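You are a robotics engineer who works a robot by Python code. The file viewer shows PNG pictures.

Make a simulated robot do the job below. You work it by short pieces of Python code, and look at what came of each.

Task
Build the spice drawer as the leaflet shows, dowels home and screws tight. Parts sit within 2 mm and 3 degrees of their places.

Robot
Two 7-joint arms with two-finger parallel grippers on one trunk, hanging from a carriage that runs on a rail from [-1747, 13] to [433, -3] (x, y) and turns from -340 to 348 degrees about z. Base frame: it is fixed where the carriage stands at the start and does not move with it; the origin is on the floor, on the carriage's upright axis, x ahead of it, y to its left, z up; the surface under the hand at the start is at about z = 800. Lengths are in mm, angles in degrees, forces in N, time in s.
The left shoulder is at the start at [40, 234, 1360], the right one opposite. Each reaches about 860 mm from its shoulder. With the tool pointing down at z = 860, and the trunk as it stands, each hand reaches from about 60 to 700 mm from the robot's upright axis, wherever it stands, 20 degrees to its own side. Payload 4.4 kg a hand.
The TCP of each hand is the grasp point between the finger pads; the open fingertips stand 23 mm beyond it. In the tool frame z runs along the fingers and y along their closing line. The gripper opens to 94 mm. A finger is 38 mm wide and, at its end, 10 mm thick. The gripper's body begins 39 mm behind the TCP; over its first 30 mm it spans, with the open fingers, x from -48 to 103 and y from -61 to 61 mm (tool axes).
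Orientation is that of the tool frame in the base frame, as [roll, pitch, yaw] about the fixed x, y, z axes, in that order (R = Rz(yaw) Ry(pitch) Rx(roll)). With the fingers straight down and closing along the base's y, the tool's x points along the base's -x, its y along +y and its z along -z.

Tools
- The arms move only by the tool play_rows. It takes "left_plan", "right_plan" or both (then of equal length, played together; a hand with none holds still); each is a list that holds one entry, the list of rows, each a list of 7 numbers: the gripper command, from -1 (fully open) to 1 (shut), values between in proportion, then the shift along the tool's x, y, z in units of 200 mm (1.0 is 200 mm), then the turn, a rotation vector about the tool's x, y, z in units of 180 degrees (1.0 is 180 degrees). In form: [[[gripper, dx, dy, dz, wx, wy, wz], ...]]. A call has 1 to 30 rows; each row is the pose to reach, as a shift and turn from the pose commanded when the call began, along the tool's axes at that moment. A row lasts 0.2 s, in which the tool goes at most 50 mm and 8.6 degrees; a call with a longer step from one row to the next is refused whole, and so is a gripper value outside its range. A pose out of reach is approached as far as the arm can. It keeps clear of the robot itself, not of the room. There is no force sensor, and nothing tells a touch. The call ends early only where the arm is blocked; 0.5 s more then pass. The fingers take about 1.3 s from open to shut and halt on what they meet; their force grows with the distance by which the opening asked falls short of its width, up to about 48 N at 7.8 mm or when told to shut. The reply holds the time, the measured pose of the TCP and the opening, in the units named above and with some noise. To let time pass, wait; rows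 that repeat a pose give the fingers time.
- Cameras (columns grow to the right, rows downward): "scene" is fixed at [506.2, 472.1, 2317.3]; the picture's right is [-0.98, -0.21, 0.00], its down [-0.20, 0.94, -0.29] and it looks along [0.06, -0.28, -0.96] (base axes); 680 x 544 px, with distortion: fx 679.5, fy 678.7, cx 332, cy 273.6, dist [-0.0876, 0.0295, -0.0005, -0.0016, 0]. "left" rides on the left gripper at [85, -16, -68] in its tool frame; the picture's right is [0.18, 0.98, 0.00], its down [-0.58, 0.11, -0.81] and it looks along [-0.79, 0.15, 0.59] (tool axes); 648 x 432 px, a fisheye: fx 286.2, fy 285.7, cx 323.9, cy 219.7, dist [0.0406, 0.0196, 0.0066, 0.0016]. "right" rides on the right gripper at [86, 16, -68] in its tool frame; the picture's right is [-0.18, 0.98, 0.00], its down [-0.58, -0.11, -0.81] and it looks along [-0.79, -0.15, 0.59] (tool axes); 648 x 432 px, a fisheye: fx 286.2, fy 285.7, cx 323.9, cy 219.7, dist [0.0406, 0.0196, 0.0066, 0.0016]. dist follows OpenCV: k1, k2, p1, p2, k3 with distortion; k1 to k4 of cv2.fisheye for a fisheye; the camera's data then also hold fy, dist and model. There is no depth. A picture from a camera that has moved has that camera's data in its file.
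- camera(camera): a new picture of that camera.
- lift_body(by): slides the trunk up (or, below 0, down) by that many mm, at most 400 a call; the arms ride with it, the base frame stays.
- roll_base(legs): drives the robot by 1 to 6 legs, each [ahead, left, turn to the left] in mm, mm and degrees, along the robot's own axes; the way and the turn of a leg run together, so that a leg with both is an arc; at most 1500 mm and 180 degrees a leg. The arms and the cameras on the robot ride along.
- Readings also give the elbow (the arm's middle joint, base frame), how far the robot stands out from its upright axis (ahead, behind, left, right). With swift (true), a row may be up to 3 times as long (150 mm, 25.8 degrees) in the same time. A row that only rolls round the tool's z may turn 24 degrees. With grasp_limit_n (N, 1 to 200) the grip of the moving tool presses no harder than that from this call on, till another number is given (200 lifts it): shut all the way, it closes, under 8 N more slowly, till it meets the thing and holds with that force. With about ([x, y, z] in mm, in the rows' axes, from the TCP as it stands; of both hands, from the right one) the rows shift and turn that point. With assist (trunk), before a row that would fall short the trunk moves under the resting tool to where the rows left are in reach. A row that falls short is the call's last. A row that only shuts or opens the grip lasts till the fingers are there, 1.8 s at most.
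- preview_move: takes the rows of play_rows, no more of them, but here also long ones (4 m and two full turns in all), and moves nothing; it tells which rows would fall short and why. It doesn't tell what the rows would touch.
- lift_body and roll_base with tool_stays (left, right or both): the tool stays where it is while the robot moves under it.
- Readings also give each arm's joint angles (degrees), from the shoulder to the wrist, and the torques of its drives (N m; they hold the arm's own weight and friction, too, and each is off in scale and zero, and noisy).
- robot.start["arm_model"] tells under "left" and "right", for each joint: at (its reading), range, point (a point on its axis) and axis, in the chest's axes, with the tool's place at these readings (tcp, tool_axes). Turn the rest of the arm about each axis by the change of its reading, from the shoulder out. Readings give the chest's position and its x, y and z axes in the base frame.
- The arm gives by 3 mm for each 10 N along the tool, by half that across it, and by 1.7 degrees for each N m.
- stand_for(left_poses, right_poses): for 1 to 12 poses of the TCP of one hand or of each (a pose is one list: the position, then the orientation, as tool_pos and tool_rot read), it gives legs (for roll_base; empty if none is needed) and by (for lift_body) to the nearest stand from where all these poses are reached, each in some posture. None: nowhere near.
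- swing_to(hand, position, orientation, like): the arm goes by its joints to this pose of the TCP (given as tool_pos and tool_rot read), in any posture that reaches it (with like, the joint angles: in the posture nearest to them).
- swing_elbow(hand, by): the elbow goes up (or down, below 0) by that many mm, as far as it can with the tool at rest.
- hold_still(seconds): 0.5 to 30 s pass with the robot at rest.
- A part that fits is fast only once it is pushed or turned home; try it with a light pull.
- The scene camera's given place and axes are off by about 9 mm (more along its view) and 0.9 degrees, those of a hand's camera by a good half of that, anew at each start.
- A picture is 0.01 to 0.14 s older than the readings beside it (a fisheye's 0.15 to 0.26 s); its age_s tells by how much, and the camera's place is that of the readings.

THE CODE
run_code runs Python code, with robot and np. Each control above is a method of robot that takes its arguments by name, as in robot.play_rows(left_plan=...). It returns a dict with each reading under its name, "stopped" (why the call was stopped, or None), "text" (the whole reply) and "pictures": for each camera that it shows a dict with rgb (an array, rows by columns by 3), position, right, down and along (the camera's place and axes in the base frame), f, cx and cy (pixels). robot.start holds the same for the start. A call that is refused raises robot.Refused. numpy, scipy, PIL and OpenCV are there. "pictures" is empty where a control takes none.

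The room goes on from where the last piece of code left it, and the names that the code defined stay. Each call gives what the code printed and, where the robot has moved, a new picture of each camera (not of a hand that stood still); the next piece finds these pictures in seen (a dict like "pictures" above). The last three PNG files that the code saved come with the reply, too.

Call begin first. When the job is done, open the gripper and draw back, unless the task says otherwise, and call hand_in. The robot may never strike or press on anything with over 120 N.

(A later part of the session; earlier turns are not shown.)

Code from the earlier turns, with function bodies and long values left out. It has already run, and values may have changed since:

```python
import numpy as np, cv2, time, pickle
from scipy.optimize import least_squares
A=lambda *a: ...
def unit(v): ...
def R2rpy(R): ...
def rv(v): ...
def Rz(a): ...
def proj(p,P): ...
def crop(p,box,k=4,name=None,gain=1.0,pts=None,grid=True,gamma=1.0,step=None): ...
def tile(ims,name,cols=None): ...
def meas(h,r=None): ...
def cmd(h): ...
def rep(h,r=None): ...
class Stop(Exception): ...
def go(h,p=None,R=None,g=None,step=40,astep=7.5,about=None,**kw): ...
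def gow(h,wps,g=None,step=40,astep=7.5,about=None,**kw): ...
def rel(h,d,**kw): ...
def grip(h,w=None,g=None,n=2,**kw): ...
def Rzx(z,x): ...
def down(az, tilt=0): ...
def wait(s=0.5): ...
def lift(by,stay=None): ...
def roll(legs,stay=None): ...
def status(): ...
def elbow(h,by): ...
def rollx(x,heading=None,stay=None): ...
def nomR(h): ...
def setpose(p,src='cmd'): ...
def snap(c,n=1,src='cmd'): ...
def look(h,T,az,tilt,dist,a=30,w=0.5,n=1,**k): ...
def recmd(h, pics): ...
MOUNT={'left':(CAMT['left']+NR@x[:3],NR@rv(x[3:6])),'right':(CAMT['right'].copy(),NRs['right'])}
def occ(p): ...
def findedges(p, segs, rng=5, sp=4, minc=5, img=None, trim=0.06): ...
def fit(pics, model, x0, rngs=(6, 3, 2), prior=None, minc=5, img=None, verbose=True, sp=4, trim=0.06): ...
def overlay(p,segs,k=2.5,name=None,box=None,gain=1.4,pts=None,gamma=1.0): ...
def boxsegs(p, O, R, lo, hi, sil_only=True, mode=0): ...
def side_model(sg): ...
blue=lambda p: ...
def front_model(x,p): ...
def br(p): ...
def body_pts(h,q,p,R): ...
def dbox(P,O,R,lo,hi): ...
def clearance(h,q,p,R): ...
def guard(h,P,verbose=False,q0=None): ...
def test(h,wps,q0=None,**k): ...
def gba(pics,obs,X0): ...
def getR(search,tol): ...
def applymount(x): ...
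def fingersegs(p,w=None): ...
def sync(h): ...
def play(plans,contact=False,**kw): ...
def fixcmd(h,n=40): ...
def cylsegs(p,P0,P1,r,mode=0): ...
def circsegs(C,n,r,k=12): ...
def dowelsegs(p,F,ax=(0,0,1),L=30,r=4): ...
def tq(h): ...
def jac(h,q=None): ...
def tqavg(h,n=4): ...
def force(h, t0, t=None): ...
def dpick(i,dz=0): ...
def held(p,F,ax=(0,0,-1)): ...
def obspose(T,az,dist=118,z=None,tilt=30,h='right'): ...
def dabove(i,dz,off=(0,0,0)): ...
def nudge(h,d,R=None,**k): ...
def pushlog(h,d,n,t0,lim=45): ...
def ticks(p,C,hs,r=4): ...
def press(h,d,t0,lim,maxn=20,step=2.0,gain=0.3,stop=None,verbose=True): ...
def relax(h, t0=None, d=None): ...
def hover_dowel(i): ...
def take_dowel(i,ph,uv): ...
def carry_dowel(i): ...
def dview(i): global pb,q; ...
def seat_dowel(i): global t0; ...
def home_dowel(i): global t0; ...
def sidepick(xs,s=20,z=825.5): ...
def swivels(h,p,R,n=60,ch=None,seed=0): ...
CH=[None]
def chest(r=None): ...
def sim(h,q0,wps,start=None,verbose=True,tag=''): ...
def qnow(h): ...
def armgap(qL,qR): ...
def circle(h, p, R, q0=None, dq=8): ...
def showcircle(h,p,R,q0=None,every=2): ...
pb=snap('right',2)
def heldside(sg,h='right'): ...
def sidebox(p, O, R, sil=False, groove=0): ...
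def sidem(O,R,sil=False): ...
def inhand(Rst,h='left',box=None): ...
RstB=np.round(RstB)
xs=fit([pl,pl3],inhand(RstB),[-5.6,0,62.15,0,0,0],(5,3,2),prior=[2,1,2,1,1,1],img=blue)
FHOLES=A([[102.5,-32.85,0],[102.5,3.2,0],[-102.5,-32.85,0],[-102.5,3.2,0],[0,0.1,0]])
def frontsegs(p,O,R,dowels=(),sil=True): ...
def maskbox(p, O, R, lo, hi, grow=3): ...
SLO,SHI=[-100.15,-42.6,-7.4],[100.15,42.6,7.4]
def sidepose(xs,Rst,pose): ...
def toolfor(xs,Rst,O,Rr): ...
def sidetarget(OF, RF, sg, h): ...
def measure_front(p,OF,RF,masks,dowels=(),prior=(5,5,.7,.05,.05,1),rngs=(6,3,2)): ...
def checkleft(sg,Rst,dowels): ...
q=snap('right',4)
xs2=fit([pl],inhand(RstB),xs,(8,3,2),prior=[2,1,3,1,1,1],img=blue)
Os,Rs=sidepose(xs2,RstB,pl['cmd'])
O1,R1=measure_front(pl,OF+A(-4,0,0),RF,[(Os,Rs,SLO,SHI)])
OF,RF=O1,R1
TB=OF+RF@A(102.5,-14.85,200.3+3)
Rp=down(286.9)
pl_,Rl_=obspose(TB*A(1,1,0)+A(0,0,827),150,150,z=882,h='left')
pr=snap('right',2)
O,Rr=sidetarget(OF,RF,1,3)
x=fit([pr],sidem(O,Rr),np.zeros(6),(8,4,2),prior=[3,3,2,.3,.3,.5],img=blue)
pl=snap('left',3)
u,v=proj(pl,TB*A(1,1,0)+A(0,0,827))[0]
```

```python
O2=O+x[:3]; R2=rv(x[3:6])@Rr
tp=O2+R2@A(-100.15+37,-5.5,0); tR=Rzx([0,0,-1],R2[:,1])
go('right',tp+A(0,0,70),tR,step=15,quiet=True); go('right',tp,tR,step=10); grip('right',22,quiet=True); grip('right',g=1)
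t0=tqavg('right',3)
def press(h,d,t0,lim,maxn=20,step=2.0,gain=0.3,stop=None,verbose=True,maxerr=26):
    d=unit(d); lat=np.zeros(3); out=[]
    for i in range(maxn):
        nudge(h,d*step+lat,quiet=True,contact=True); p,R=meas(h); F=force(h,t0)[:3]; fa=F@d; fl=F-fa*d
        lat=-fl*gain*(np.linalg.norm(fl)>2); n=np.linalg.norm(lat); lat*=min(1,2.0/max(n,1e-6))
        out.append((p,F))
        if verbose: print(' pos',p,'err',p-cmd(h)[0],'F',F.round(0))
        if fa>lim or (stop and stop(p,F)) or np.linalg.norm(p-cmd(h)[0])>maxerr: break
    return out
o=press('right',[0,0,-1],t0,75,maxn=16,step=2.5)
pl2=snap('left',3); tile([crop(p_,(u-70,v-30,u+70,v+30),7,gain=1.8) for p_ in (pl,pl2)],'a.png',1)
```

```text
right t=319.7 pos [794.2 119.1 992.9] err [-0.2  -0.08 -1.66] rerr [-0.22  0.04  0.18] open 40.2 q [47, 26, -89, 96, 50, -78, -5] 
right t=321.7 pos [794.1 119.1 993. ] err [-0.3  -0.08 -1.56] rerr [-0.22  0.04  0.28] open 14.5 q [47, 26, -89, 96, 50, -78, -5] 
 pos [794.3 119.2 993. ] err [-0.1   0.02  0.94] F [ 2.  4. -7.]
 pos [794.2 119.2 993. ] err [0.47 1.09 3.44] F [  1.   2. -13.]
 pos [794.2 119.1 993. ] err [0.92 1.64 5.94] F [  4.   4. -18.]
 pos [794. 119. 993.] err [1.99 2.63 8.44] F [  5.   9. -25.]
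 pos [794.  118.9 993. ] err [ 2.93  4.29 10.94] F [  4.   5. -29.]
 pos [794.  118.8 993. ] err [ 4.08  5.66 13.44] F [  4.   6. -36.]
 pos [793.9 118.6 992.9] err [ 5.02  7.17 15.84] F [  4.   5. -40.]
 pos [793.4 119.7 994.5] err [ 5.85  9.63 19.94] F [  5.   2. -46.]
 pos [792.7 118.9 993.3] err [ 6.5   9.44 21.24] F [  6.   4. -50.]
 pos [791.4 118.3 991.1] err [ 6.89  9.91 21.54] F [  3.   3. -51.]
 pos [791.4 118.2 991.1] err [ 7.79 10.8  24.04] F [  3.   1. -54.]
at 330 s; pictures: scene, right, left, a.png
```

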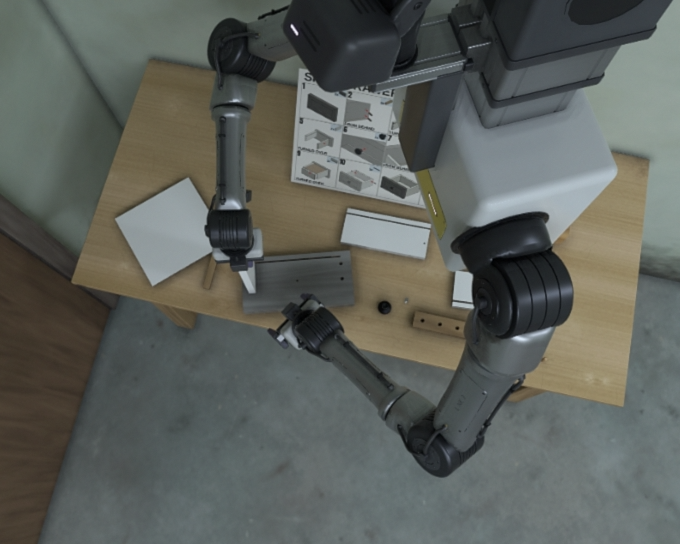

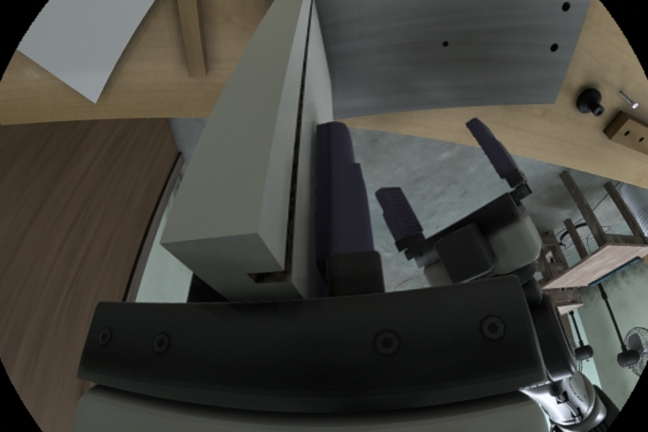

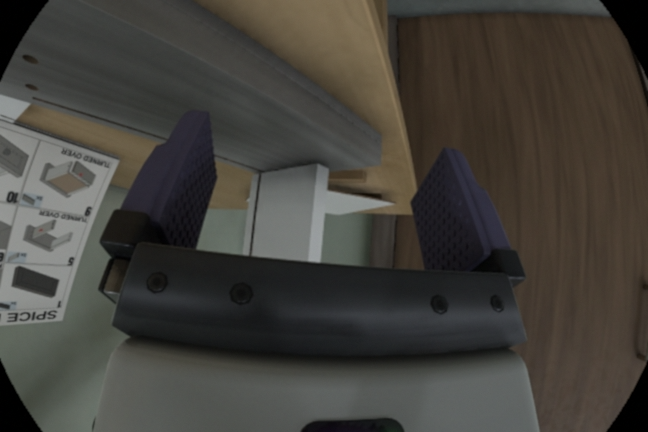

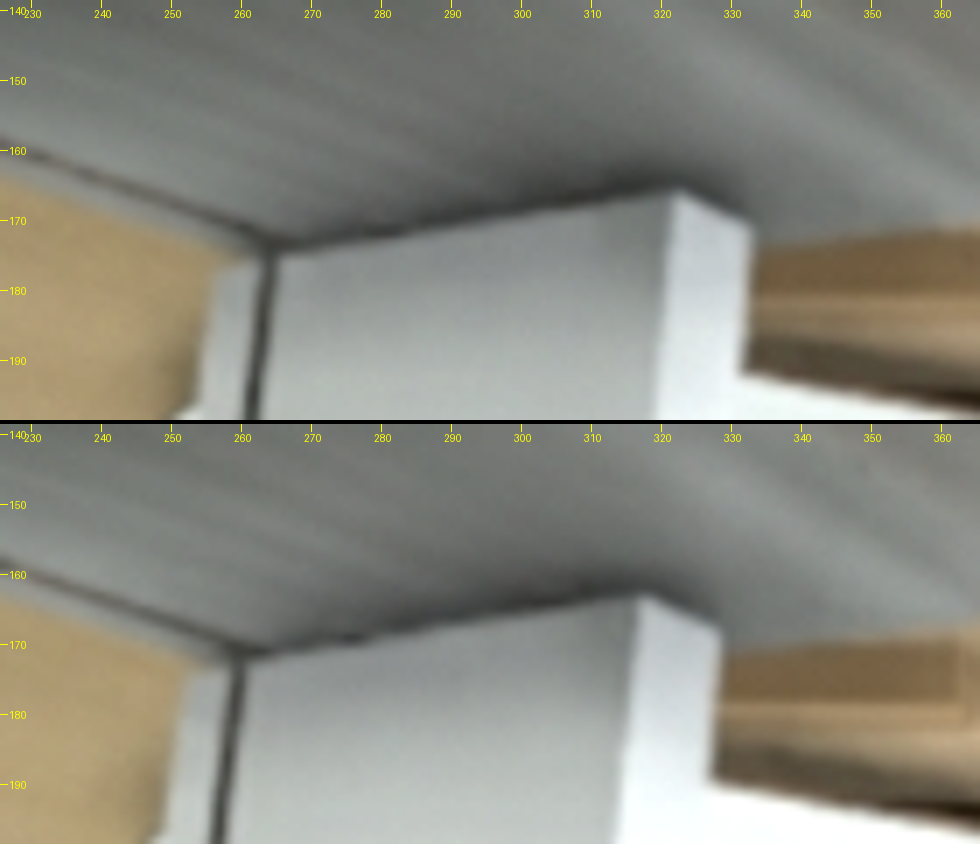

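```python
def gapfit(p,OF,RF,sg,h0=1,show=True,k=7):
    def m(x,p):
        O=OF+x[:3]; R=rv(x[3:6])@RF; Os,Rs=sidetarget(O,R,sg,x[6])
        return frontsegs(p,O,R,(),False)+sidebox(p,Os,Rs)
    x=fit([p],m,[0,0,0,0,0,0,h0],(6,3,2,1.5),prior=[5,5,1,.1,.1,1,3],minc=4)
    return x,m
try:
    nudge('right',[0,0,-1.5],quiet=True,contact=True); rep('right'); print(force('right',t0)[:3])
    nudge('right',[0.5,0.5,-1.2],quiet=True,contact=True); rep('right'); print(force('right',t0)[:3])
    relax('right')
except Stop as e: print(e)
wait(.5); pl2=snap('left',4); rep('right')
x,m=gapfit(pl2,OF,RF,1)
overlay(pl2,m(x,pl2),7,'a.png',box=(220,120,400,210),gain=1.8)
```

```text
right t=330.0 pos [791.3 118.2 991.1] err [ 7.69 10.8  25.54] rerr [ 0.59 -0.24  0.18] open 14.7 q [47, 27, -90, 97, 49, -77, -4] 
[  4.15   4.3  -57.96]
right t=330.5 pos [791.5 118.3 991.1] err [ 7.39 10.4  26.74] rerr [ 0.57 -0.14  0.18] open 14.7 q [47, 27, -90, 97, 49, -77, -4] 
[  5.08   6.7  -62.45]
right t=333.3 pos [791.3 118.5 991.1] err [-0.2  0.2  0. ] rerr [ 0.32 -0.01  0.18] open 14.6 q [48, 26, -89, 97, 49, -77, -4] 
fit [-3.13  0.11 -0.57  1.54 -0.16  1.07  3.88] n 179 med px 0.30
at 333 s; pictures: scene, left, a.png
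```

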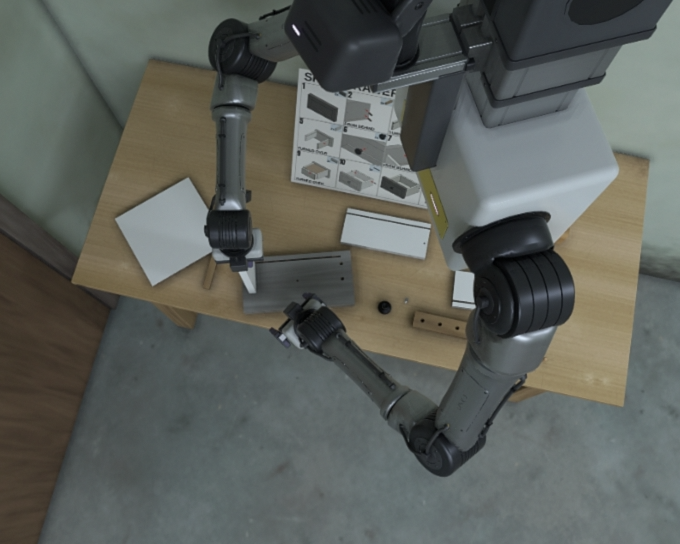

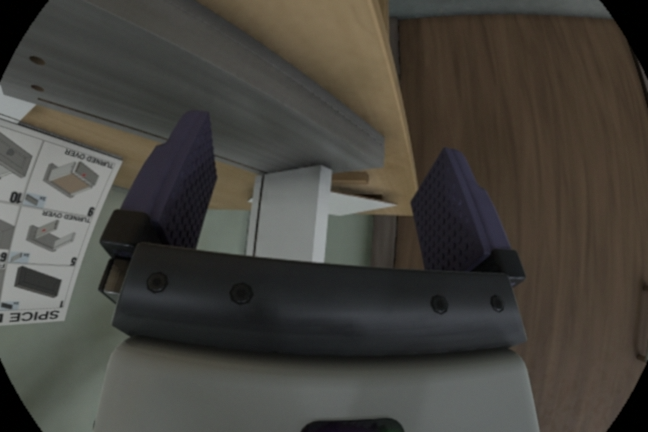

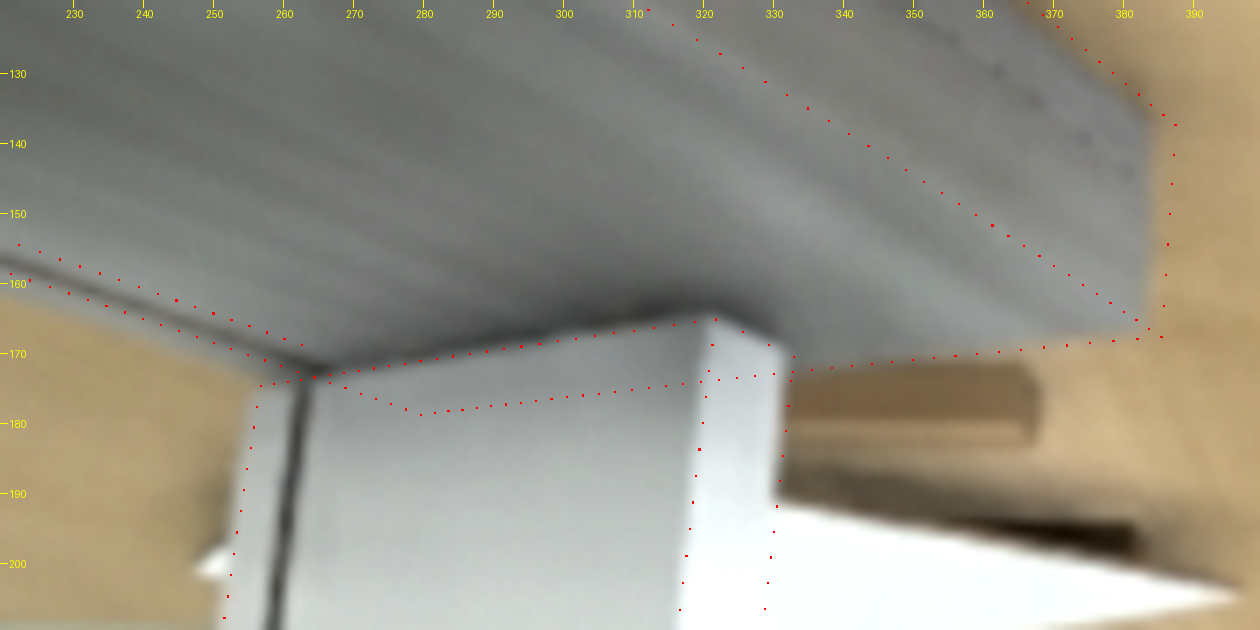

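```python
def campose(h,T,az,dist,zc,tilt):
    R=down(az,tilt); C=A(T)+Rz(az)@A(dist,0,0); C[2]=zc; return C-R@MOUNT[h][0],R
TB0=TB*A(1,1,0)+A(0,0,827)
pl_,Rl_=campose('left',TB0,140,265,829,52); print(pl_)
test('left',[(pl_+A(0,0,40),Rl_),(pl_,Rl_)])
gow('left',[(pl_+A(0,0,40),Rl_),(pl_,Rl_)],step=20); wait(.5)
pl3=snap('left',4); u,v=proj(pl3,TB0)[0]
crop(pl3,(u-70,v-30,u+70,v+30),10,'a.png',gain=1.8)
```

```text
[677.76 234.27 850.41]
left [ 30.  31. -95.  75.  36.   3.   2.] elbow [ 393.  447. 1184.] clear (np.float64(54.5740105860893), 'body', 'table')
left t=335.1 pos [680.4 232.  848.7] err [ 2.64 -2.27 -1.71] rerr [0.11 0.04 0.08] open 94.0 q [31, 30, -97, 74, 48, 4, -9]
at 336 s; pictures: scene, left, a.png
```

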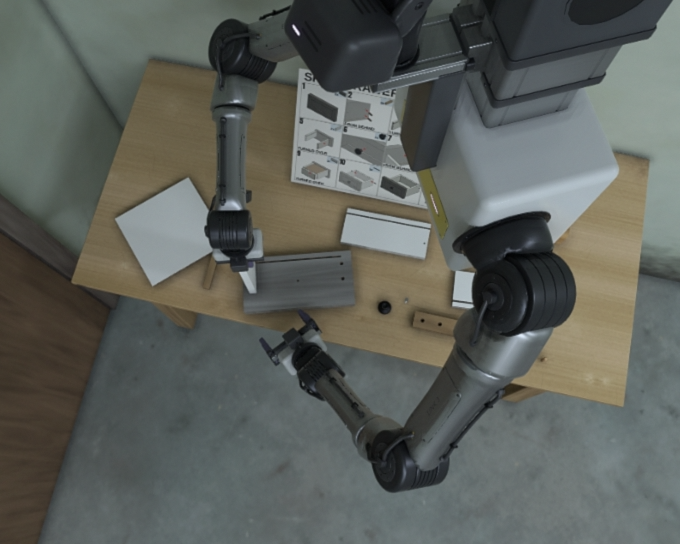

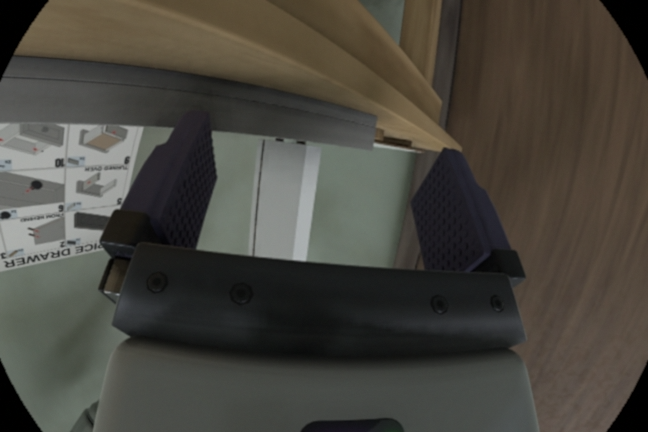

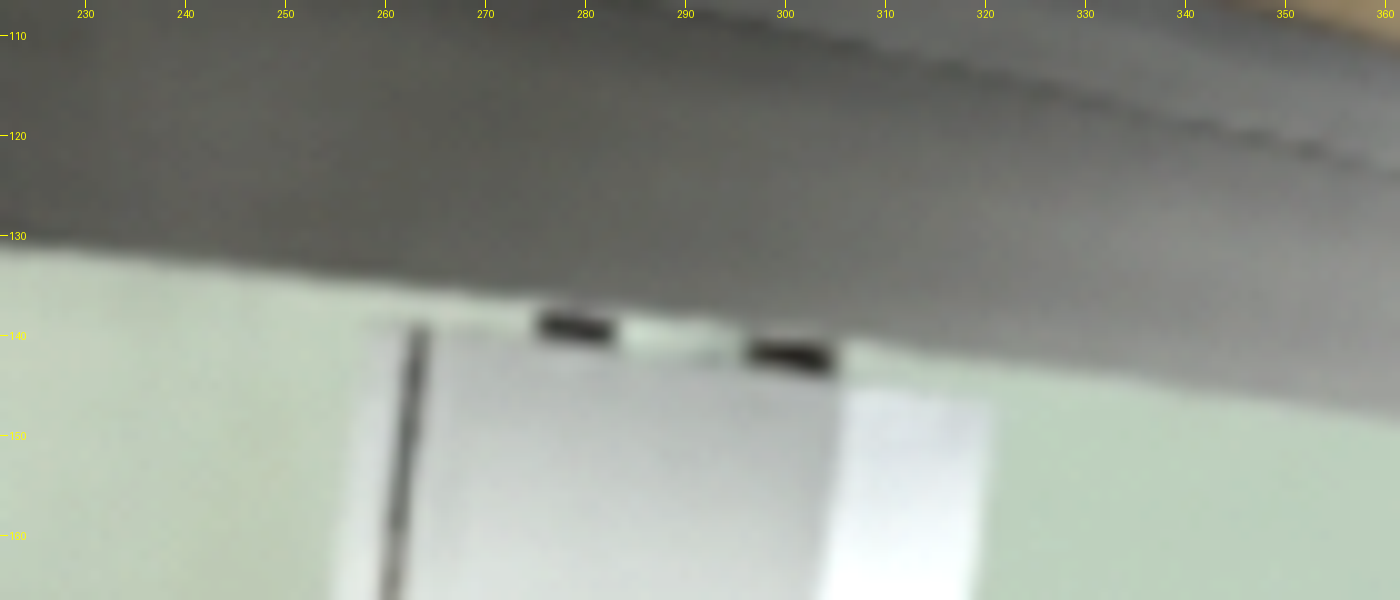

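```python
data=[('left',[36,-6,-84,51,39,-67,-36],A(14,-4,-43),A(.3,-1,14.5)),('left',[36,-2,-84,55,40,-68,-36],A(4,-2,-48),A(7.2,-2,19)),('left',[36,-2,-84,55,40,-68,-36],A(4,-1,-32),A(3.7,-1.2,12.3)),
('left',[41,4,-80,79,41,-86,-28],A(1,0,-59),A(7.4,-2.8,27)),('left',[41,4,-80,79,41,-86,-28],A(1,-1,-44),A(3.6,-1.3,20.4)),
('right',[47,27,-90,97,49,-77,-4],A(4.5,5,-60),A(7.8,10.6,27.7)),('right',[47,27,-90,97,49,-77,-4],A(4,5,-40),A(5.3,7.2,17.4))]
def comp(h,q,x):
    J=jac(h,q)[:3]; c=A(x[0],x[0],x[1],x[1],x[2],x[2],x[2])
    return J@np.diag(c)@J.T+np.diag([x[3],x[3],x[4]])
f=lambda x:np.concatenate([-comp(h,q,x)@F-e for h,q,F,e in data])
r=least_squares(f,[1,1,1,.1,.1],bounds=(0,50)); print(r.x,r.fun.reshape(-1,3)); xc=r.x
p,R=cmd('right')
for X,hd,z in [(400,28,1479),(430,55,1479),(430,55,1600),(430,75,1600)]:
    CH[0]=(A(X,-3,z),Rz(hd)); print('----',X,hd,z)
    for o in circle('right',p,R,[40,30,-80,100,40,-80,0])[::3]:
        C=comp('right',o[0],xc); print('  ',o[0].round().astype(int).tolist(),o[1].round(),'%.0f'%o[2][0],'Fmax %.0f'%(29/np.linalg.norm(C[:,2])))
CH[0]=None
```

```text
[0.64 0.56 1.72 0.   0.28] [[ 3.52 -1.32  2.06]
 [ 0.26 -0.98  1.51]
 [ 0.9  -0.96  1.16]
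 [ 1.01 -1.13  0.26]
 [ 2.66 -1.25 -0.18]
 [-4.69 -3.74 -2.73]
 [-3.5  -3.03 -1.05]]
---- 400 28 1479
   [85, 7, -145, 97, 72, -36, 23] [ 886.  -43. 1421.] 215 Fmax 71
   [75, 18, -128, 97, 65, -52, 14] [ 894. -109. 1365.] 196 Fmax 67
   [59, 25, -105, 97, 56, -68, 4] [ 870. -168. 1291.] 170 Fmax 64
   [42, 26, -81, 97, 46, -82, -8] [ 818. -200. 1221.] 107 Fmax 62
   [26, 21, -59, 97, 32, -93, -22] [ 746. -206. 1162.] 48 Fmax 62
   [13, 10, -39, 97, 16, -101, -39] [ 662. -181. 1122.] 44 Fmax 62
   [5, -4, -21, 97, -2, -103, -58] [ 580. -128. 1110.] 84 Fmax 62
   [1, -21, -5, 97, -21, -99, -77] [ 515.  -55. 1130.] 158 Fmax 62
---- 430 55 1479
   [80, 36, -145, 117, 43, -45, 54] [ 987.   29. 1399.] 216 Fmax 79
   [68, 45, -127, 117, 45, -55, 41] [ 994.  -38. 1357.] 216 Fmax 76
   [49, 51, -103, 117, 43, -66, 28] [ 978. -103. 1305.] 216 Fmax 73
   [29, 51, -77, 117, 40, -76, 16] [ 944. -152. 1256.] 186 Fmax 72
   [10, 45, -53, 117, 35, -85, 4] [ 887. -190. 1205.] 131 Fmax 71
   [-4, 33, -31, 117, 25, -95, -13] [ 801. -209. 1154.] 46 Fmax 71
   [-12, 15, -13, 117, 12, -102, -33] [ 696. -192. 1117.] 31 Fmax 72
   [-14, -3, 1, 117, -3, -103, -55] [ 594. -139. 1108.] 73 Fmax 72
   [-11, -21, 15, 117, -17, -100, -75] [ 520.  -62. 1127.] 149 Fmax 72
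---- 430 55 1600
   [65, 28, -144, 95, 39, -35, 55] [ 945.   47. 1433.] 216 Fmax 80
   [52, 38, -122, 95, 41, -46, 36] [ 952.  -31. 1396.] 216 Fmax 76
   [35, 42, -97, 95, 38, -56, 20] [ 930.  -98. 1355.] 216 Fmax 73
   [18, 41, -71, 95, 33, -65, 6] [ 886. -150. 1315.] 188 Fmax 72
   [2, 33, -46, 95, 25, -73, -9] [ 817. -184. 1276.] 154 Fmax 71
   [-8, 20, -23, 95, 15, -79, -28] [ 725. -189. 1243.] 124 Fmax 70
   [-13, 2, -4, 95, 2, -82, -48] [ 627. -154. 1228.] 132 Fmax 70
   [-11, -15, 15, 95, -12, -80, -68] [ 548.  -84. 1237.] 189 Fmax 70
---- 430 75 1600
   [58, 44, -145, 103, 18, -37, 80] [ 964.  130. 1430.] 216 Fmax 89
   [48, 52, -127, 103, 24, -41, 63] [ 980.   70. 1416.] 216 Fmax 87
   [30, 56, -102, 103, 27, -47, 46] [ 980.    5. 1395.] 216 Fmax 84
   [11, 56, -76, 103, 28, -53, 32] [ 964.  -53. 1372.] 216 Fmax 82
   [-8, 51, -50, 103, 27, -59, 17] [ 928. -109. 1344.] 216 Fmax 79
   [-21, 39, -26, 103, 23, -67, 0] [ 861. -161. 1308.] 177 Fmax 78
   [-27, 21, -6, 103, 16, -74, -21] [ 759. -184. 1273.] 152 Fmax 77
   [-26, 2, 12, 103, 7, -78, -43] [ 649. -160. 1250.] 146 Fmax 76
   [-19, -16, 31, 103, -3, -79, -65] [ 559.  -92. 1246.] 189 Fmax 76
at 336 s; pictures: none, as the robot has not moved
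```

```python
gow('left',[(cmd('left')[0]+A(-10,10,60),None),([560,290,1000],down(130,10))],quiet=True)
grip('right',40,quiet=True); rel('right',[0,0,80],step=15)
lift(110,'right'); status()
roll([[0,0,25]],'right'); status()
```

```text
right t=340.1 pos [ 791.3  119.3 1069.6] err [-0.2  1.  -1.5] rerr [-0.19 -0.06  0.28] open 39.8 q [52, 29, -86, 107, 54, -86, -1] 
chest [399.0, -3.2, 1588.2] None
left t=342.3 pos [ 560.6  290.1 1109.1] err [0. 0. 0.] rerr [0. 0. 0.] open 94.0 q [31, 51, -84, 122, 38, -67, -3] 
   elbow [321.8, 528.7, 1367.2] tq [9.12, 7.3, 7.16, 6.37, -0.19, -0.08, 0.24]
right t=342.3 pos [ 790.3  118.6 1069.5] err [0. 0. 0.] rerr [0. 0. 0.] open 39.8 q [46, 25, -91, 92, 48, -74, -6] 
   elbow [825.6, -188.2, 1343.8] tq [13.9, -2.43, 6.22, 4.52, 0.2, -0.36, -0.21]
robot [400.7, -3.6, 28.0] chest [399.0, -3.2, 1588.2]
robot [396.7, -6.3, 52.6] chest [399.2, -2.1, 1589.3] None
left t=346.4 pos [ 424.   330.8 1108.7] err [0. 0. 0.] rerr [0. 0. 0.] open 94.0 q [31, 51, -84, 121, 38, -67, -3] 
   elbow [105.0, 443.2, 1369.0] tq [8.57, 6.73, 6.81, 6.62, -0.21, -0.06, 0.25]
right t=346.4 pos [ 791.2  116.6 1069.4] err [0. 0. 0.] rerr [0. 0. 0.] open 39.8 q [37, 50, -86, 108, 43, -68, 13] 
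   elbow [917.0, -145.1, 1376.8] tq [10.36, 3.28, 4.78, 4.57, 0.28, -0.21, -0.27]
robot [396.7, -6.3, 52.6] chest [399.2, -2.1, 1589.3]
at 346 s; pictures: scene, right, left
```

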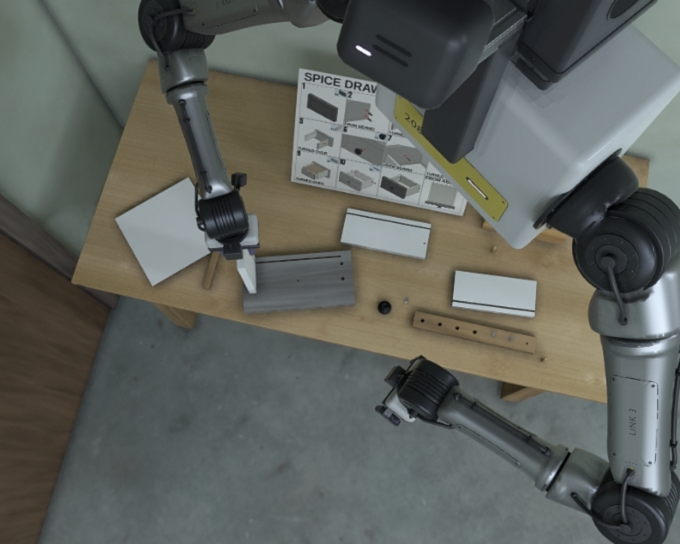

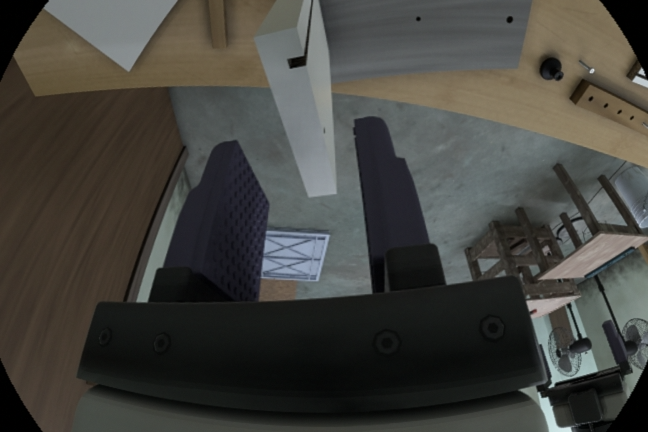

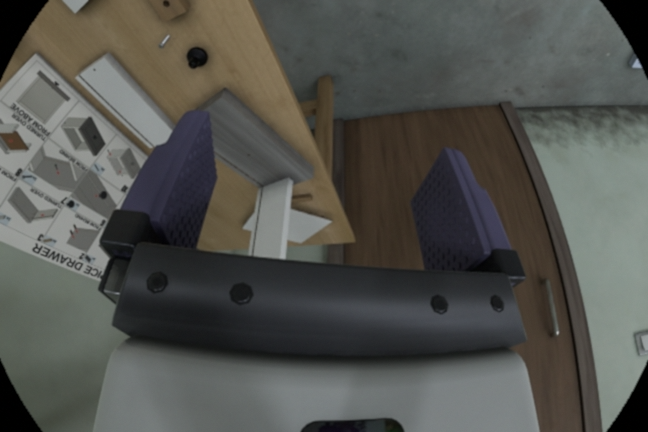

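```python
roll([[0,0,25]],'right'); rollx(428,stay='right'); elbow('right',40); status()
wait(.5); pr=snap('right',2)
O,Rr=sidetarget(OF,RF,1,3); O=O+A(1.5,0,0)
x=fit([pr],sidem(O,Rr),np.zeros(6),(10,5,2),prior=[3,3,2,.3,.3,.5],img=blue)
overlay(pr,sidem(O,Rr)(x,pr),2,'a.png',box=(200,0,440,300))
print(29/np.linalg.norm(comp('right',qnow('right'),xc)[:,2]))
```

```text
robot [395.7, -2.2, 77.8] chest [399.2, -2.1, 1589.3] None
robot [431.9, -1.7, 77.5] chest [430.2, -2.7, 1591.5] None
right t=353.4 pos [ 791.6  115.7 1070.6] err [ 0.5 -0.3  0.2] rerr [0. 0. 0.] open 39.8 q [57, 62, -132, 121, 24, -50, 64] 
  elbow [1013.8, 61.8, 1462.4] None
left t=353.4 pos [ 313.6  309.8 1109.4] err [ 0.5 -0.2  0.1] rerr [0. 0. 0.] open 94.0 q [31, 51, -84, 122, 38, -67, -3] 
   elbow [-22.8, 279.0, 1368.9] tq [8.66, 6.58, 6.76, 6.35, -0.32, 0.05, 0.24]
right t=353.4 pos [ 791.6  115.7 1070.6] err [ 0.5 -0.3  0.2] rerr [0. 0. 0.] open 39.8 q [57, 62, -132, 121, 24, -50, 64] 
   elbow [1013.8, 61.8, 1462.4] tq [7.15, 3.81, 1.57, 3.93, 0.45, -0.33, -0.33]
robot [431.9, -1.7, 77.5] chest [429.4, -2.8, 1589.3]
fit [-2.53 -1.07  0.36 -0.18 -0.16 -0.24] n 124 med px 0.15
86.3720046625573
at 354 s; pictures: scene, left, a.png
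```

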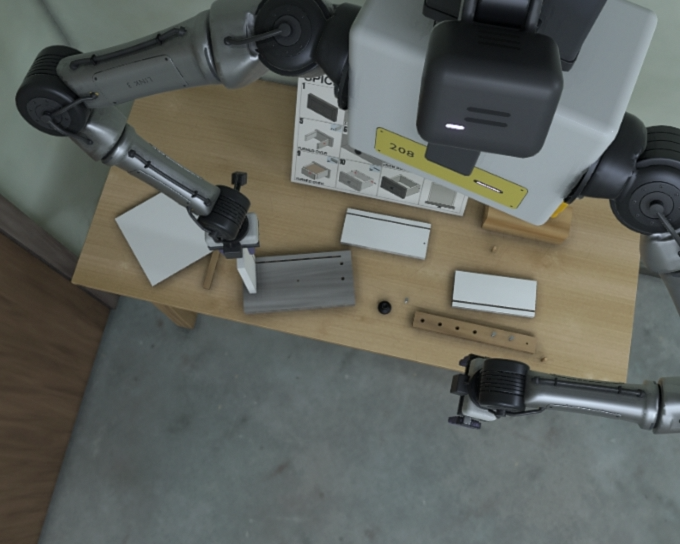

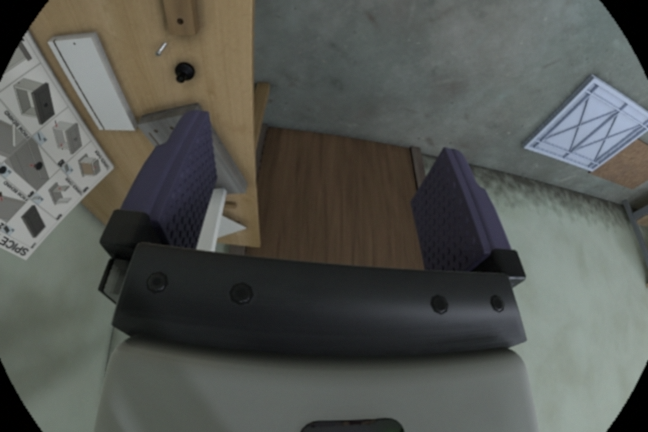

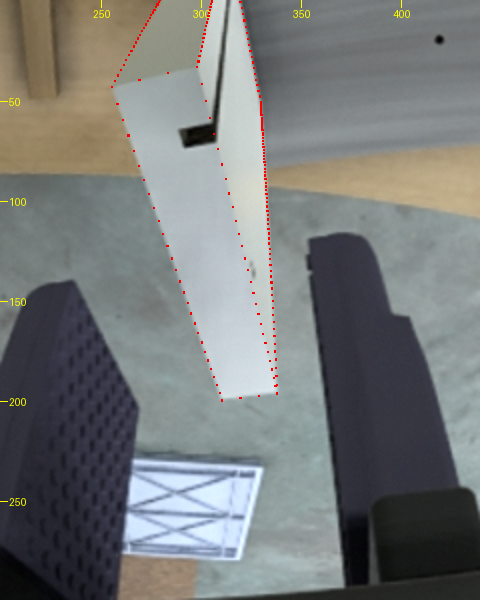

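```python
O2=O+x[:3]; R2=rv(x[3:6])@Rr
tp=O2+R2@A(-100.15+37,-5.5,0); tR=Rzx([0,0,-1],R2[:,1])
go('right',tp+A(0,0,65),tR,step=15,quiet=True); go('right',tp,tR,step=10); grip('right',22,quiet=True); grip('right',g=1)
t0=tqavg('right',3); pa=snap('right',3)
o=press('right',[0,0,-1],t0,88,maxn=18,step=2.5,gain=0.2,maxerr=26)
pb=snap('right',3)
tile([crop(p_,(300,0,600,130),3,gain=1.8) for p_ in (pa,pb)],'a.png',1)
```

```text
right t=356.3 pos [792.1 118.3 993. ] err [ 1.47 -0.37 -0.37] rerr [-0.12  0.38  0.1 ] open 39.8 q [46, 55, -125, 106, 22, -42, 63] 
right t=358.5 pos [792.  118.2 993. ] err [ 1.37 -0.47 -0.37] rerr [-0.06  0.19  0.1 ] open 14.7 q [46, 55, -125, 106, 22, -43, 63] 
 pos [792.2 118.2 993. ] err [ 1.57 -0.47  2.13] F [ 2. -0. -3.]
 pos [792.2 118.2 993. ] err [ 2.06 -0.55  4.63] F [  2.   2. -16.]
 pos [792.  118.2 993. ] err [ 2.22 -0.17  7.13] F [  1.   1. -23.]
 pos [792.  118.2 993. ] err [ 2.22 -0.17  9.63] F [  1.   5. -34.]
 pos [792.1 118.2 993. ] err [ 2.56  0.86 12.13] F [  4.   3. -38.]
 pos [792.  118.2 993. ] err [ 3.18  1.54 14.63] F [  1.   4. -53.]
 pos [790.8 118.4 992.8] err [ 2.12  2.62 16.93] F [  2.   3. -57.]
 pos [792.1 117.4 990.1] err [ 3.77  2.29 16.73] F [  1.   4. -58.]
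 pos [792.1 117.2 990.1] err [ 4.02  2.91 19.23] F [  1.   4. -60.]
right t=364.9 pos [787.  116.6 991.2] err [-0.8   3.06 22.83] rerr [0.1  0.03 0.  ] open 15.1 q [44, 55, -124, 106, 22, -43, 64] STOPPED stopped in row 2 (right hand): the arm was blocked; the commanded pose is now the measured one
time: 364.9
left_tool_pos: [314.3, 311.0, 1109.9]
left_tool_rot: [180.0, 9.9, 179.3]
left_opening: 94.0
left_joint angles: [31.1, 50.8, -83.8, 121.6, 37.5, -66.7, -3.0]
left_joint torques: [8.61, 6.21, 6.47, 6.12, -0.2, 0.01, 0.17]
left_elbow: [-24.5, 278.2, 1367.5]
right_tool_pos: [787.0, 116.6, 991.2]
right_tool_rot: [180.0, 0.1, -73.1]
right_opening: 15.1
right_joint angles: [44.2, 54.8, -123.6, 106.0, 21.9, -43.3, 63.5]
right_joint torques: [7.27, 4.35, 1.76, 2.64, -0.05, -0.11, -0.22]
right_elbow: [984.6, 72.6, 1409.2]
right joints allow a turn about the tool's z of: [230.0, -250.0]
trunk
Traceback (most recent call last):
  File "code78", line 6, in <module>
    o=press('right',[0,0,-1],t0,88,maxn=18,step=2.5,gain=0.2,maxerr=26)
  File "code72", line 9, in press
    nudge(h,d*step+lat,quiet=True,contact=True); p,R=meas(h); F=force(h,t0)[:3]; fa=F@d; fl=F-fa*d
    ~~~~~^^^^^^^^^^^^^^^^^^^^^^^^^^^^^^^^^^^^^^
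  File "code41", line 4, in nudge
    return play({h:(interp(p,R0,p+A(d),R,step=3)+[(p+A(d),R)],ST['grip'][h])},**k)
Stop: stopped in row 2 (right hand): the arm was blocked; the commanded pose is now the measured one
at 365 s; pictures: scene, right
```

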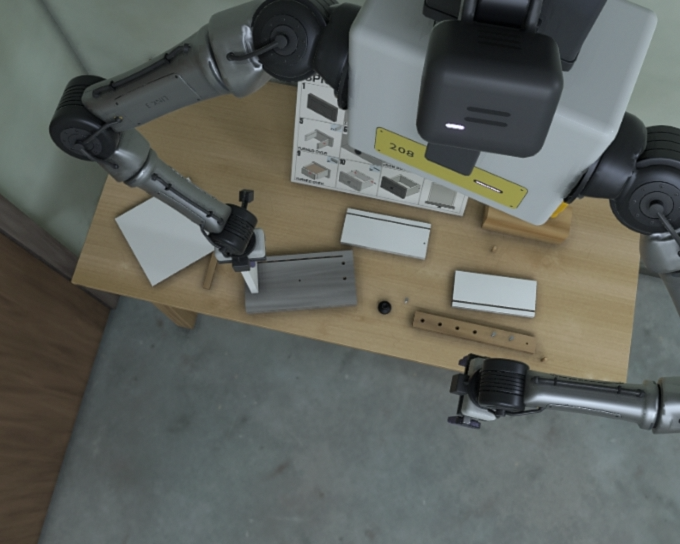

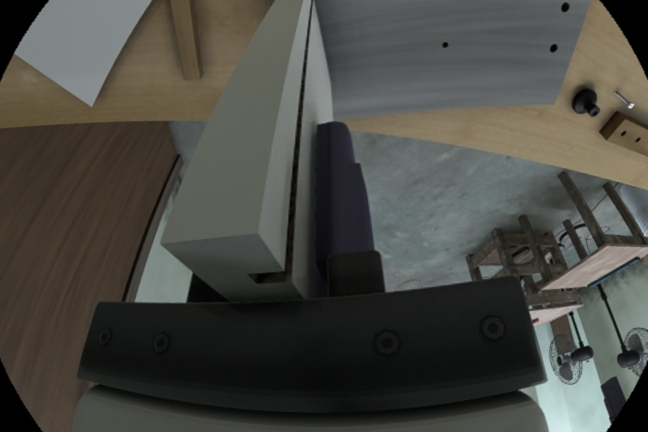

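```python
grip('right',45,quiet=True); rel('right',[0,0,15],step=8)
roll([[0,0,-36]],'right'); lift(-130,'right'); status()
print(clearance('right',qnow('right'),*cmd('right')))
OF=OF+A(-4,-1.5,0); TB0=OF+RF@A(102.5,-14.85,0)
pl_,Rl_=campose('left',TB0,140,265,829.5,52)
test('left',[([600,300,950],down(140,30)),(pl_+A(0,0,40),Rl_),(pl_,Rl_)])
```

```text
right t=366.9 pos [ 788.   116.2 1005.4] err [ 1.  -0.4 -0.8] rerr [ 0.  -0.   0.1] open 45.0 q [45, 56, -124, 109, 22, -45, 63] 
robot [430.4, -0.4, 41.1] chest [429.5, -3.4, 1589.6] None
chest [429.9, -2.2, 1460.7] None
left t=375.0 pos [521.9 318.5 979.1] err [0. 0. 0.] rerr [0. 0. 0.] open 94.0 q [31, 51, -84, 121, 38, -66, -3] 
   elbow [230.5, 493.3, 1240.5] tq [7.97, 6.06, 6.71, 6.47, -0.21, 0.01, 0.15]
right t=375.0 pos [ 789.5  117.  1005.4] err [0. 0. 0.] rerr [0. 0. 0.] open 45.0 q [75, 32, -127, 114, 55, -57, 32] 
   elbow [969.4, -78.5, 1361.9] tq [14.34, -2.12, 5.16, 2.55, 0.26, -0.19, -0.26]
robot [430.4, -0.4, 41.1] chest [429.9, -2.2, 1460.7]
(np.float64(230.3387308299673), 'body', 'table')
left [ 20.  25. -75.  77.  88. -20. -70.] elbow [ 313.  384. 1133.] clear (np.float64(54.73689215783631), 'body', 'table')
at 375 s; pictures: scene, right, left
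```

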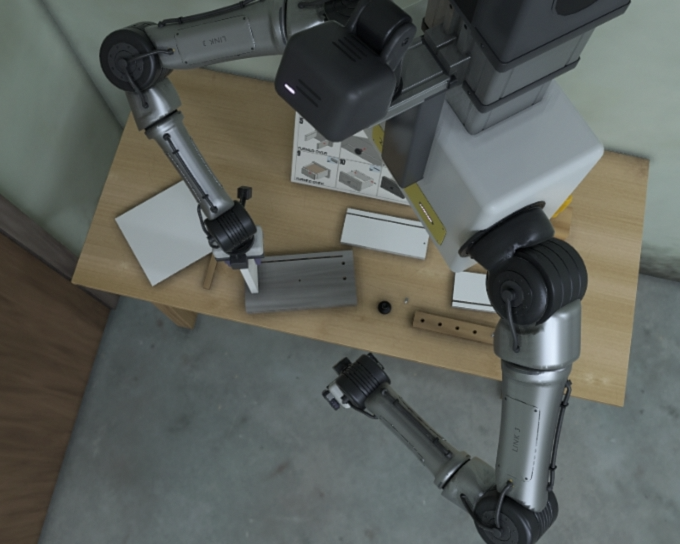

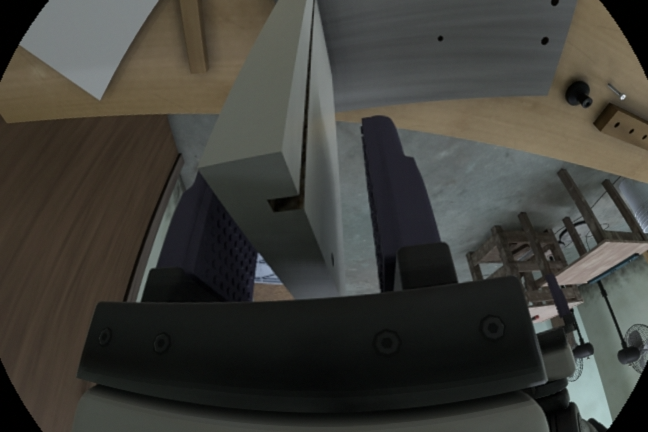

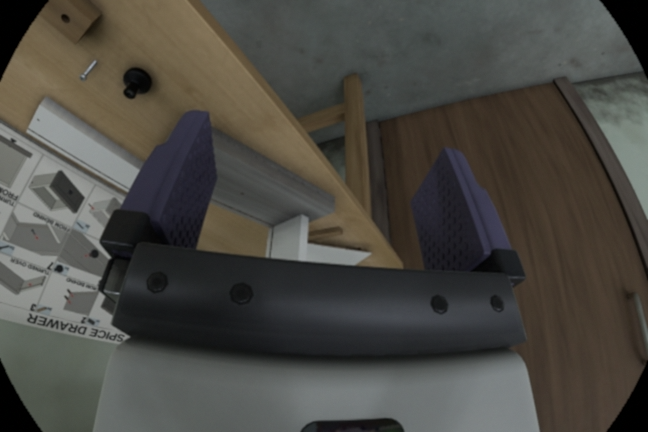

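```python
gow('left',[([600,300,950],down(140,30)),(pl_+A(0,0,40),Rl_),(pl_,Rl_)],step=25); wait(.5)
pr=snap('right',2)
O,Rr=sidetarget(OF,RF,1,3)
x=fit([pr],sidem(O,Rr),np.zeros(6),(12,5,2),prior=[3,3,2,.3,.3,.5],img=blue)
O2=O+x[:3]; R2=rv(x[3:6])@Rr
tp=O2+R2@A(-100.15+38,-5.5,0); tR=Rzx([0,0,-1],R2[:,1]); print(tp)
def slit(name=None):
    p=snap('left',4); u,v=proj(p,TB0)[0]; return crop(p,(u-45,v-14,u+45,v+16),12,name,gain=1.8)
s0=slit('a.png')
```

```text
left t=378.2 pos [672.2 231.1 852.5] err [-1.57 -1.64  1.59] rerr [-0.03  0.16 -0.26] open 94.0 q [28, 27, -90, 77, 101, -12, -74] 
fit [ 0.05 -1.08  0.23  0.05 -0.12 -0.22] n 145 med px 0.06
[787.75 116.91 992.26]
at 379 s; pictures: scene, left, a.png
```

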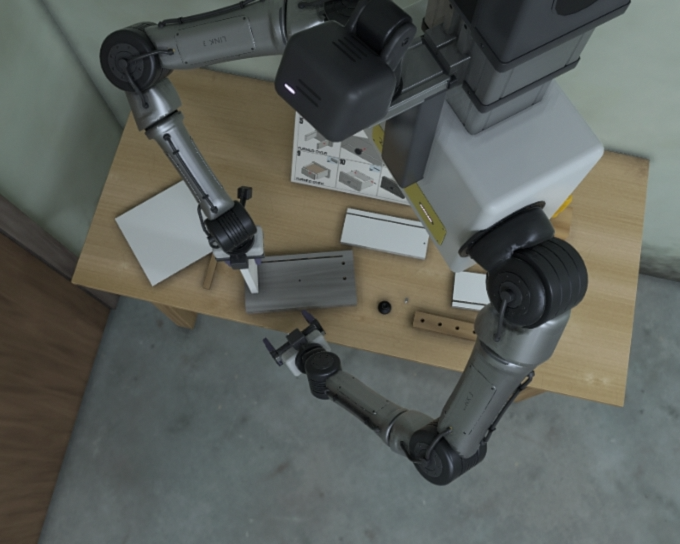

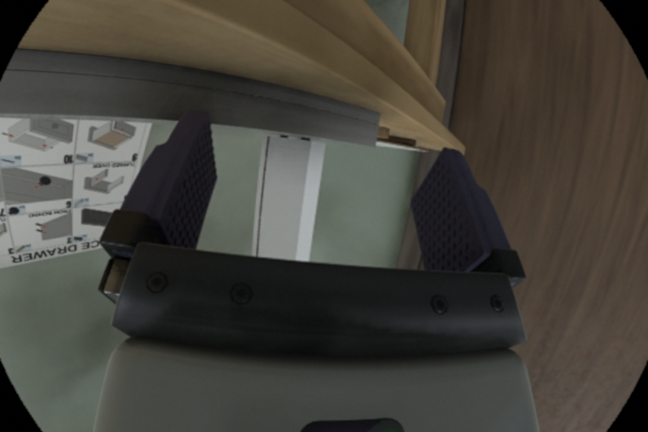

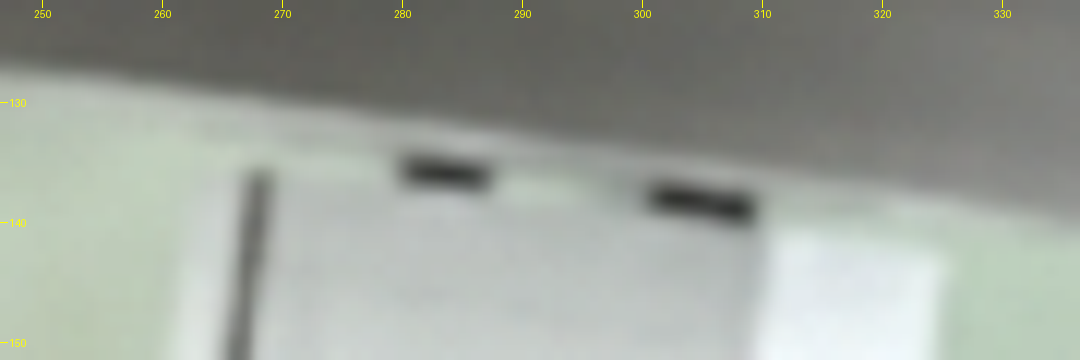

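```python
go('right',tp,tR,step=6,quiet=True); grip('right',22,quiet=True); grip('right',g=1,quiet=True)
t0=tqavg('right',3)
o=press('right',[0,0,-1],t0,48,maxn=12,step=2.5,gain=0.25,maxerr=23)
vv=RF[:,1]; uu=RF[:,0]; ims=[s0,slit()]
for dd in (5,-10,10,-10,5):
    nudge('right',vv*dd,quiet=True,contact=True); print(meas('right')[0],force('right',t0))
ims.append(slit()); tile(ims,'a.png',1)
```

```text
pos [788.1 116.1 990.8] err [ 0.35 -0.81  1.04] F [ 0.  2. -5.]
 pos [788.2 116.1 990.8] err [ 0.45 -0.25  3.54] F [  1.   3. -13.]
 pos [788.1 116.1 990.8] err [0.63 0.62 6.04] F [  1.   4. -18.]
 pos [788.2 116.1 990.8] err [0.9  1.63 8.54] F [  6.   9. -28.]
 pos [788.  116.  990.8] err [ 1.83  3.18 11.04] F [  1.   3. -29.]
 pos [788.  116.  990.8] err [ 2.15  3.86 13.54] F [  3.   6. -39.]
 pos [787.9 115.9 990.8] err [ 2.8   5.32 16.04] F [  3.   5. -43.]
 pos [786.7 116.3 990.6] err [ 2.44  6.86 18.34] F [  2.   1. -44.]
 pos [786.6 116.3 990.4] err [ 2.81  7.03 20.64] F [  1.   7. -55.]
[786.6 116.4 990.1] [ -0.75  11.62 -55.74  -1.06   0.24   0.06]
[787.7 115.6 989.4] [  5.1   -2.98 -48.94  -1.05   0.81   0.19]
[786.3 117.2 989.6] [ -0.84   9.51 -52.32  -0.82   0.22  -0.08]
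[787.8 115.1 989.2] [  5.07  -2.78 -48.67  -1.06   0.78   0.12]
[787.6 115.6 989.2] [  1.36   4.67 -47.96  -1.39   0.89   0.13]
at 393 s; pictures: scene, right, left, a.png
```

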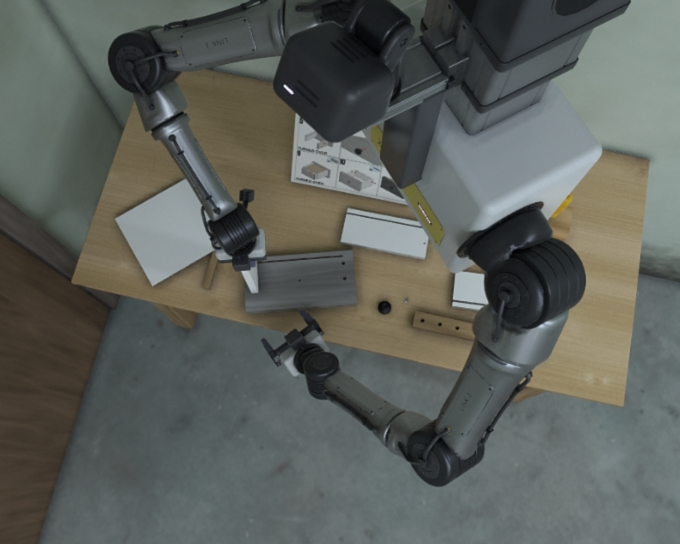

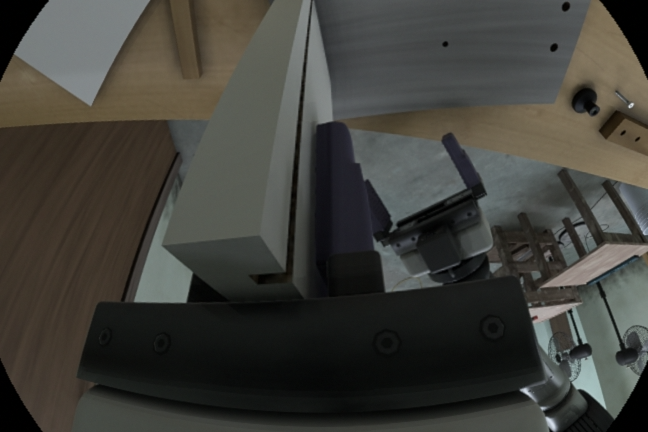

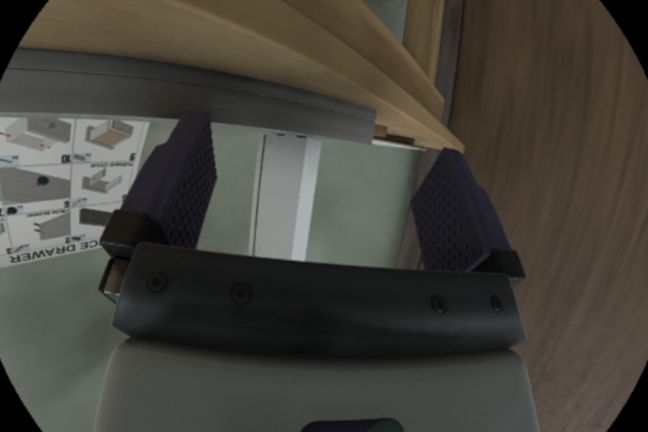

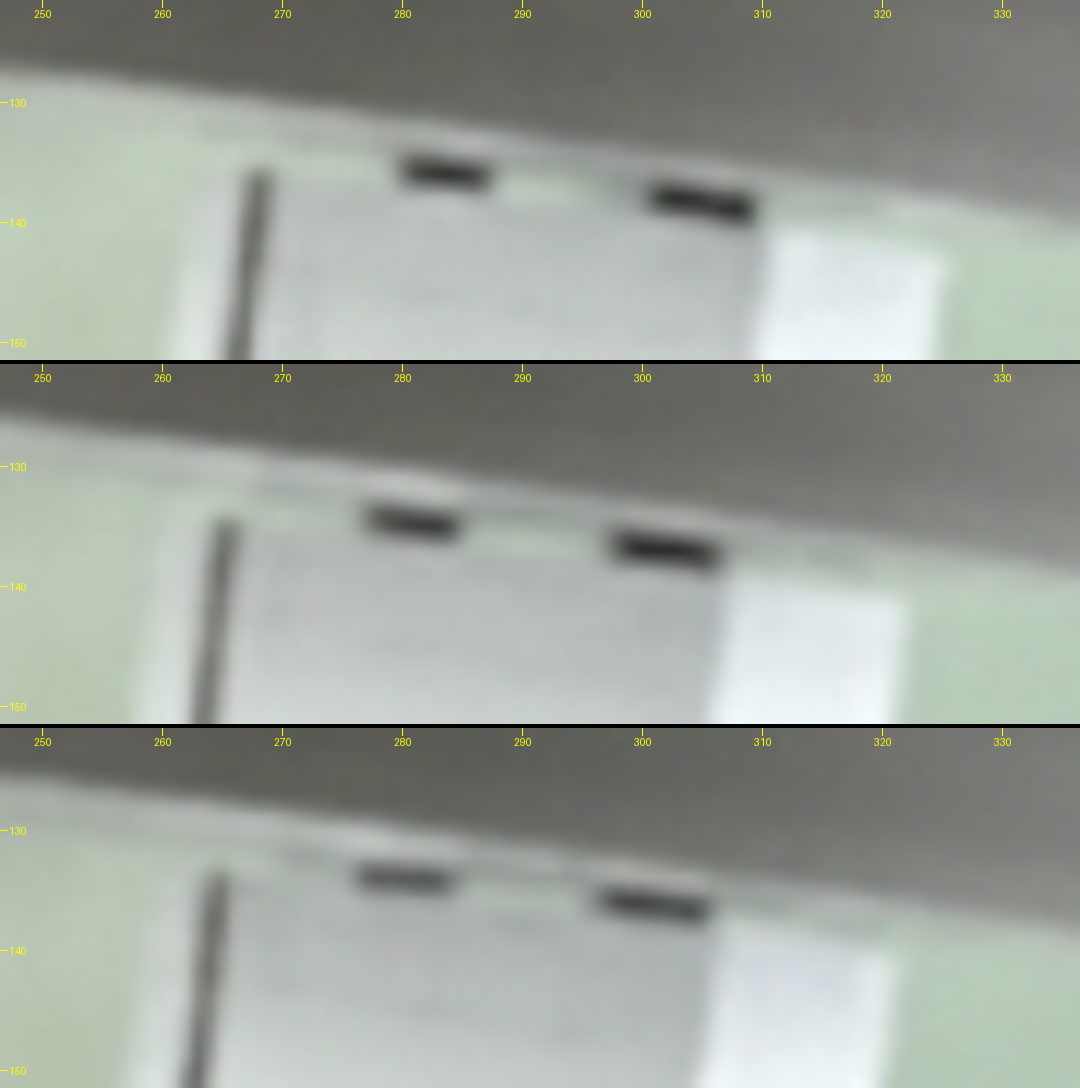

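```python
def rock(h,vv,t0,n=3,a=5.5,target=51):
    for i in range(n):
        for dd in (a,-2*a,a):
            nudge(h,vv*dd,quiet=True,contact=True)
        F=force(h,t0)[:3]; print(meas(h)[0],F)
        if -F[2]<target-2: nudge(h,[0,0,-min(1.5,(target+F[2])*0.35)],quiet=True,contact=True)
ims=[]
rock('right',vv,t0,4); ims.append(slit())
rock('right',vv,t0,4); ims.append(slit()); tile(ims,'a.png',1)
```

```text
[787.8 115.9 989.8] [  1.4    5.37 -51.11]
[787.2 115.7 989.6] [  2.21   0.66 -44.53]
[787.3 115.8 989.3] [  6.78   8.77 -55.59]
[788.  115.4 988.1] [  1.25   4.14 -48.13]
[788.7 114.8 987.4] [  3.13   4.8  -53.29]
[788.2 116.7 988. ] [  3.59   1.9  -50.11]
[787.4 116.4 987.9] [  0.65   3.81 -52.77]
[787.6 116.4 987.9] [  5.2    5.32 -52.77]
at 414 s; pictures: scene, a.png
```

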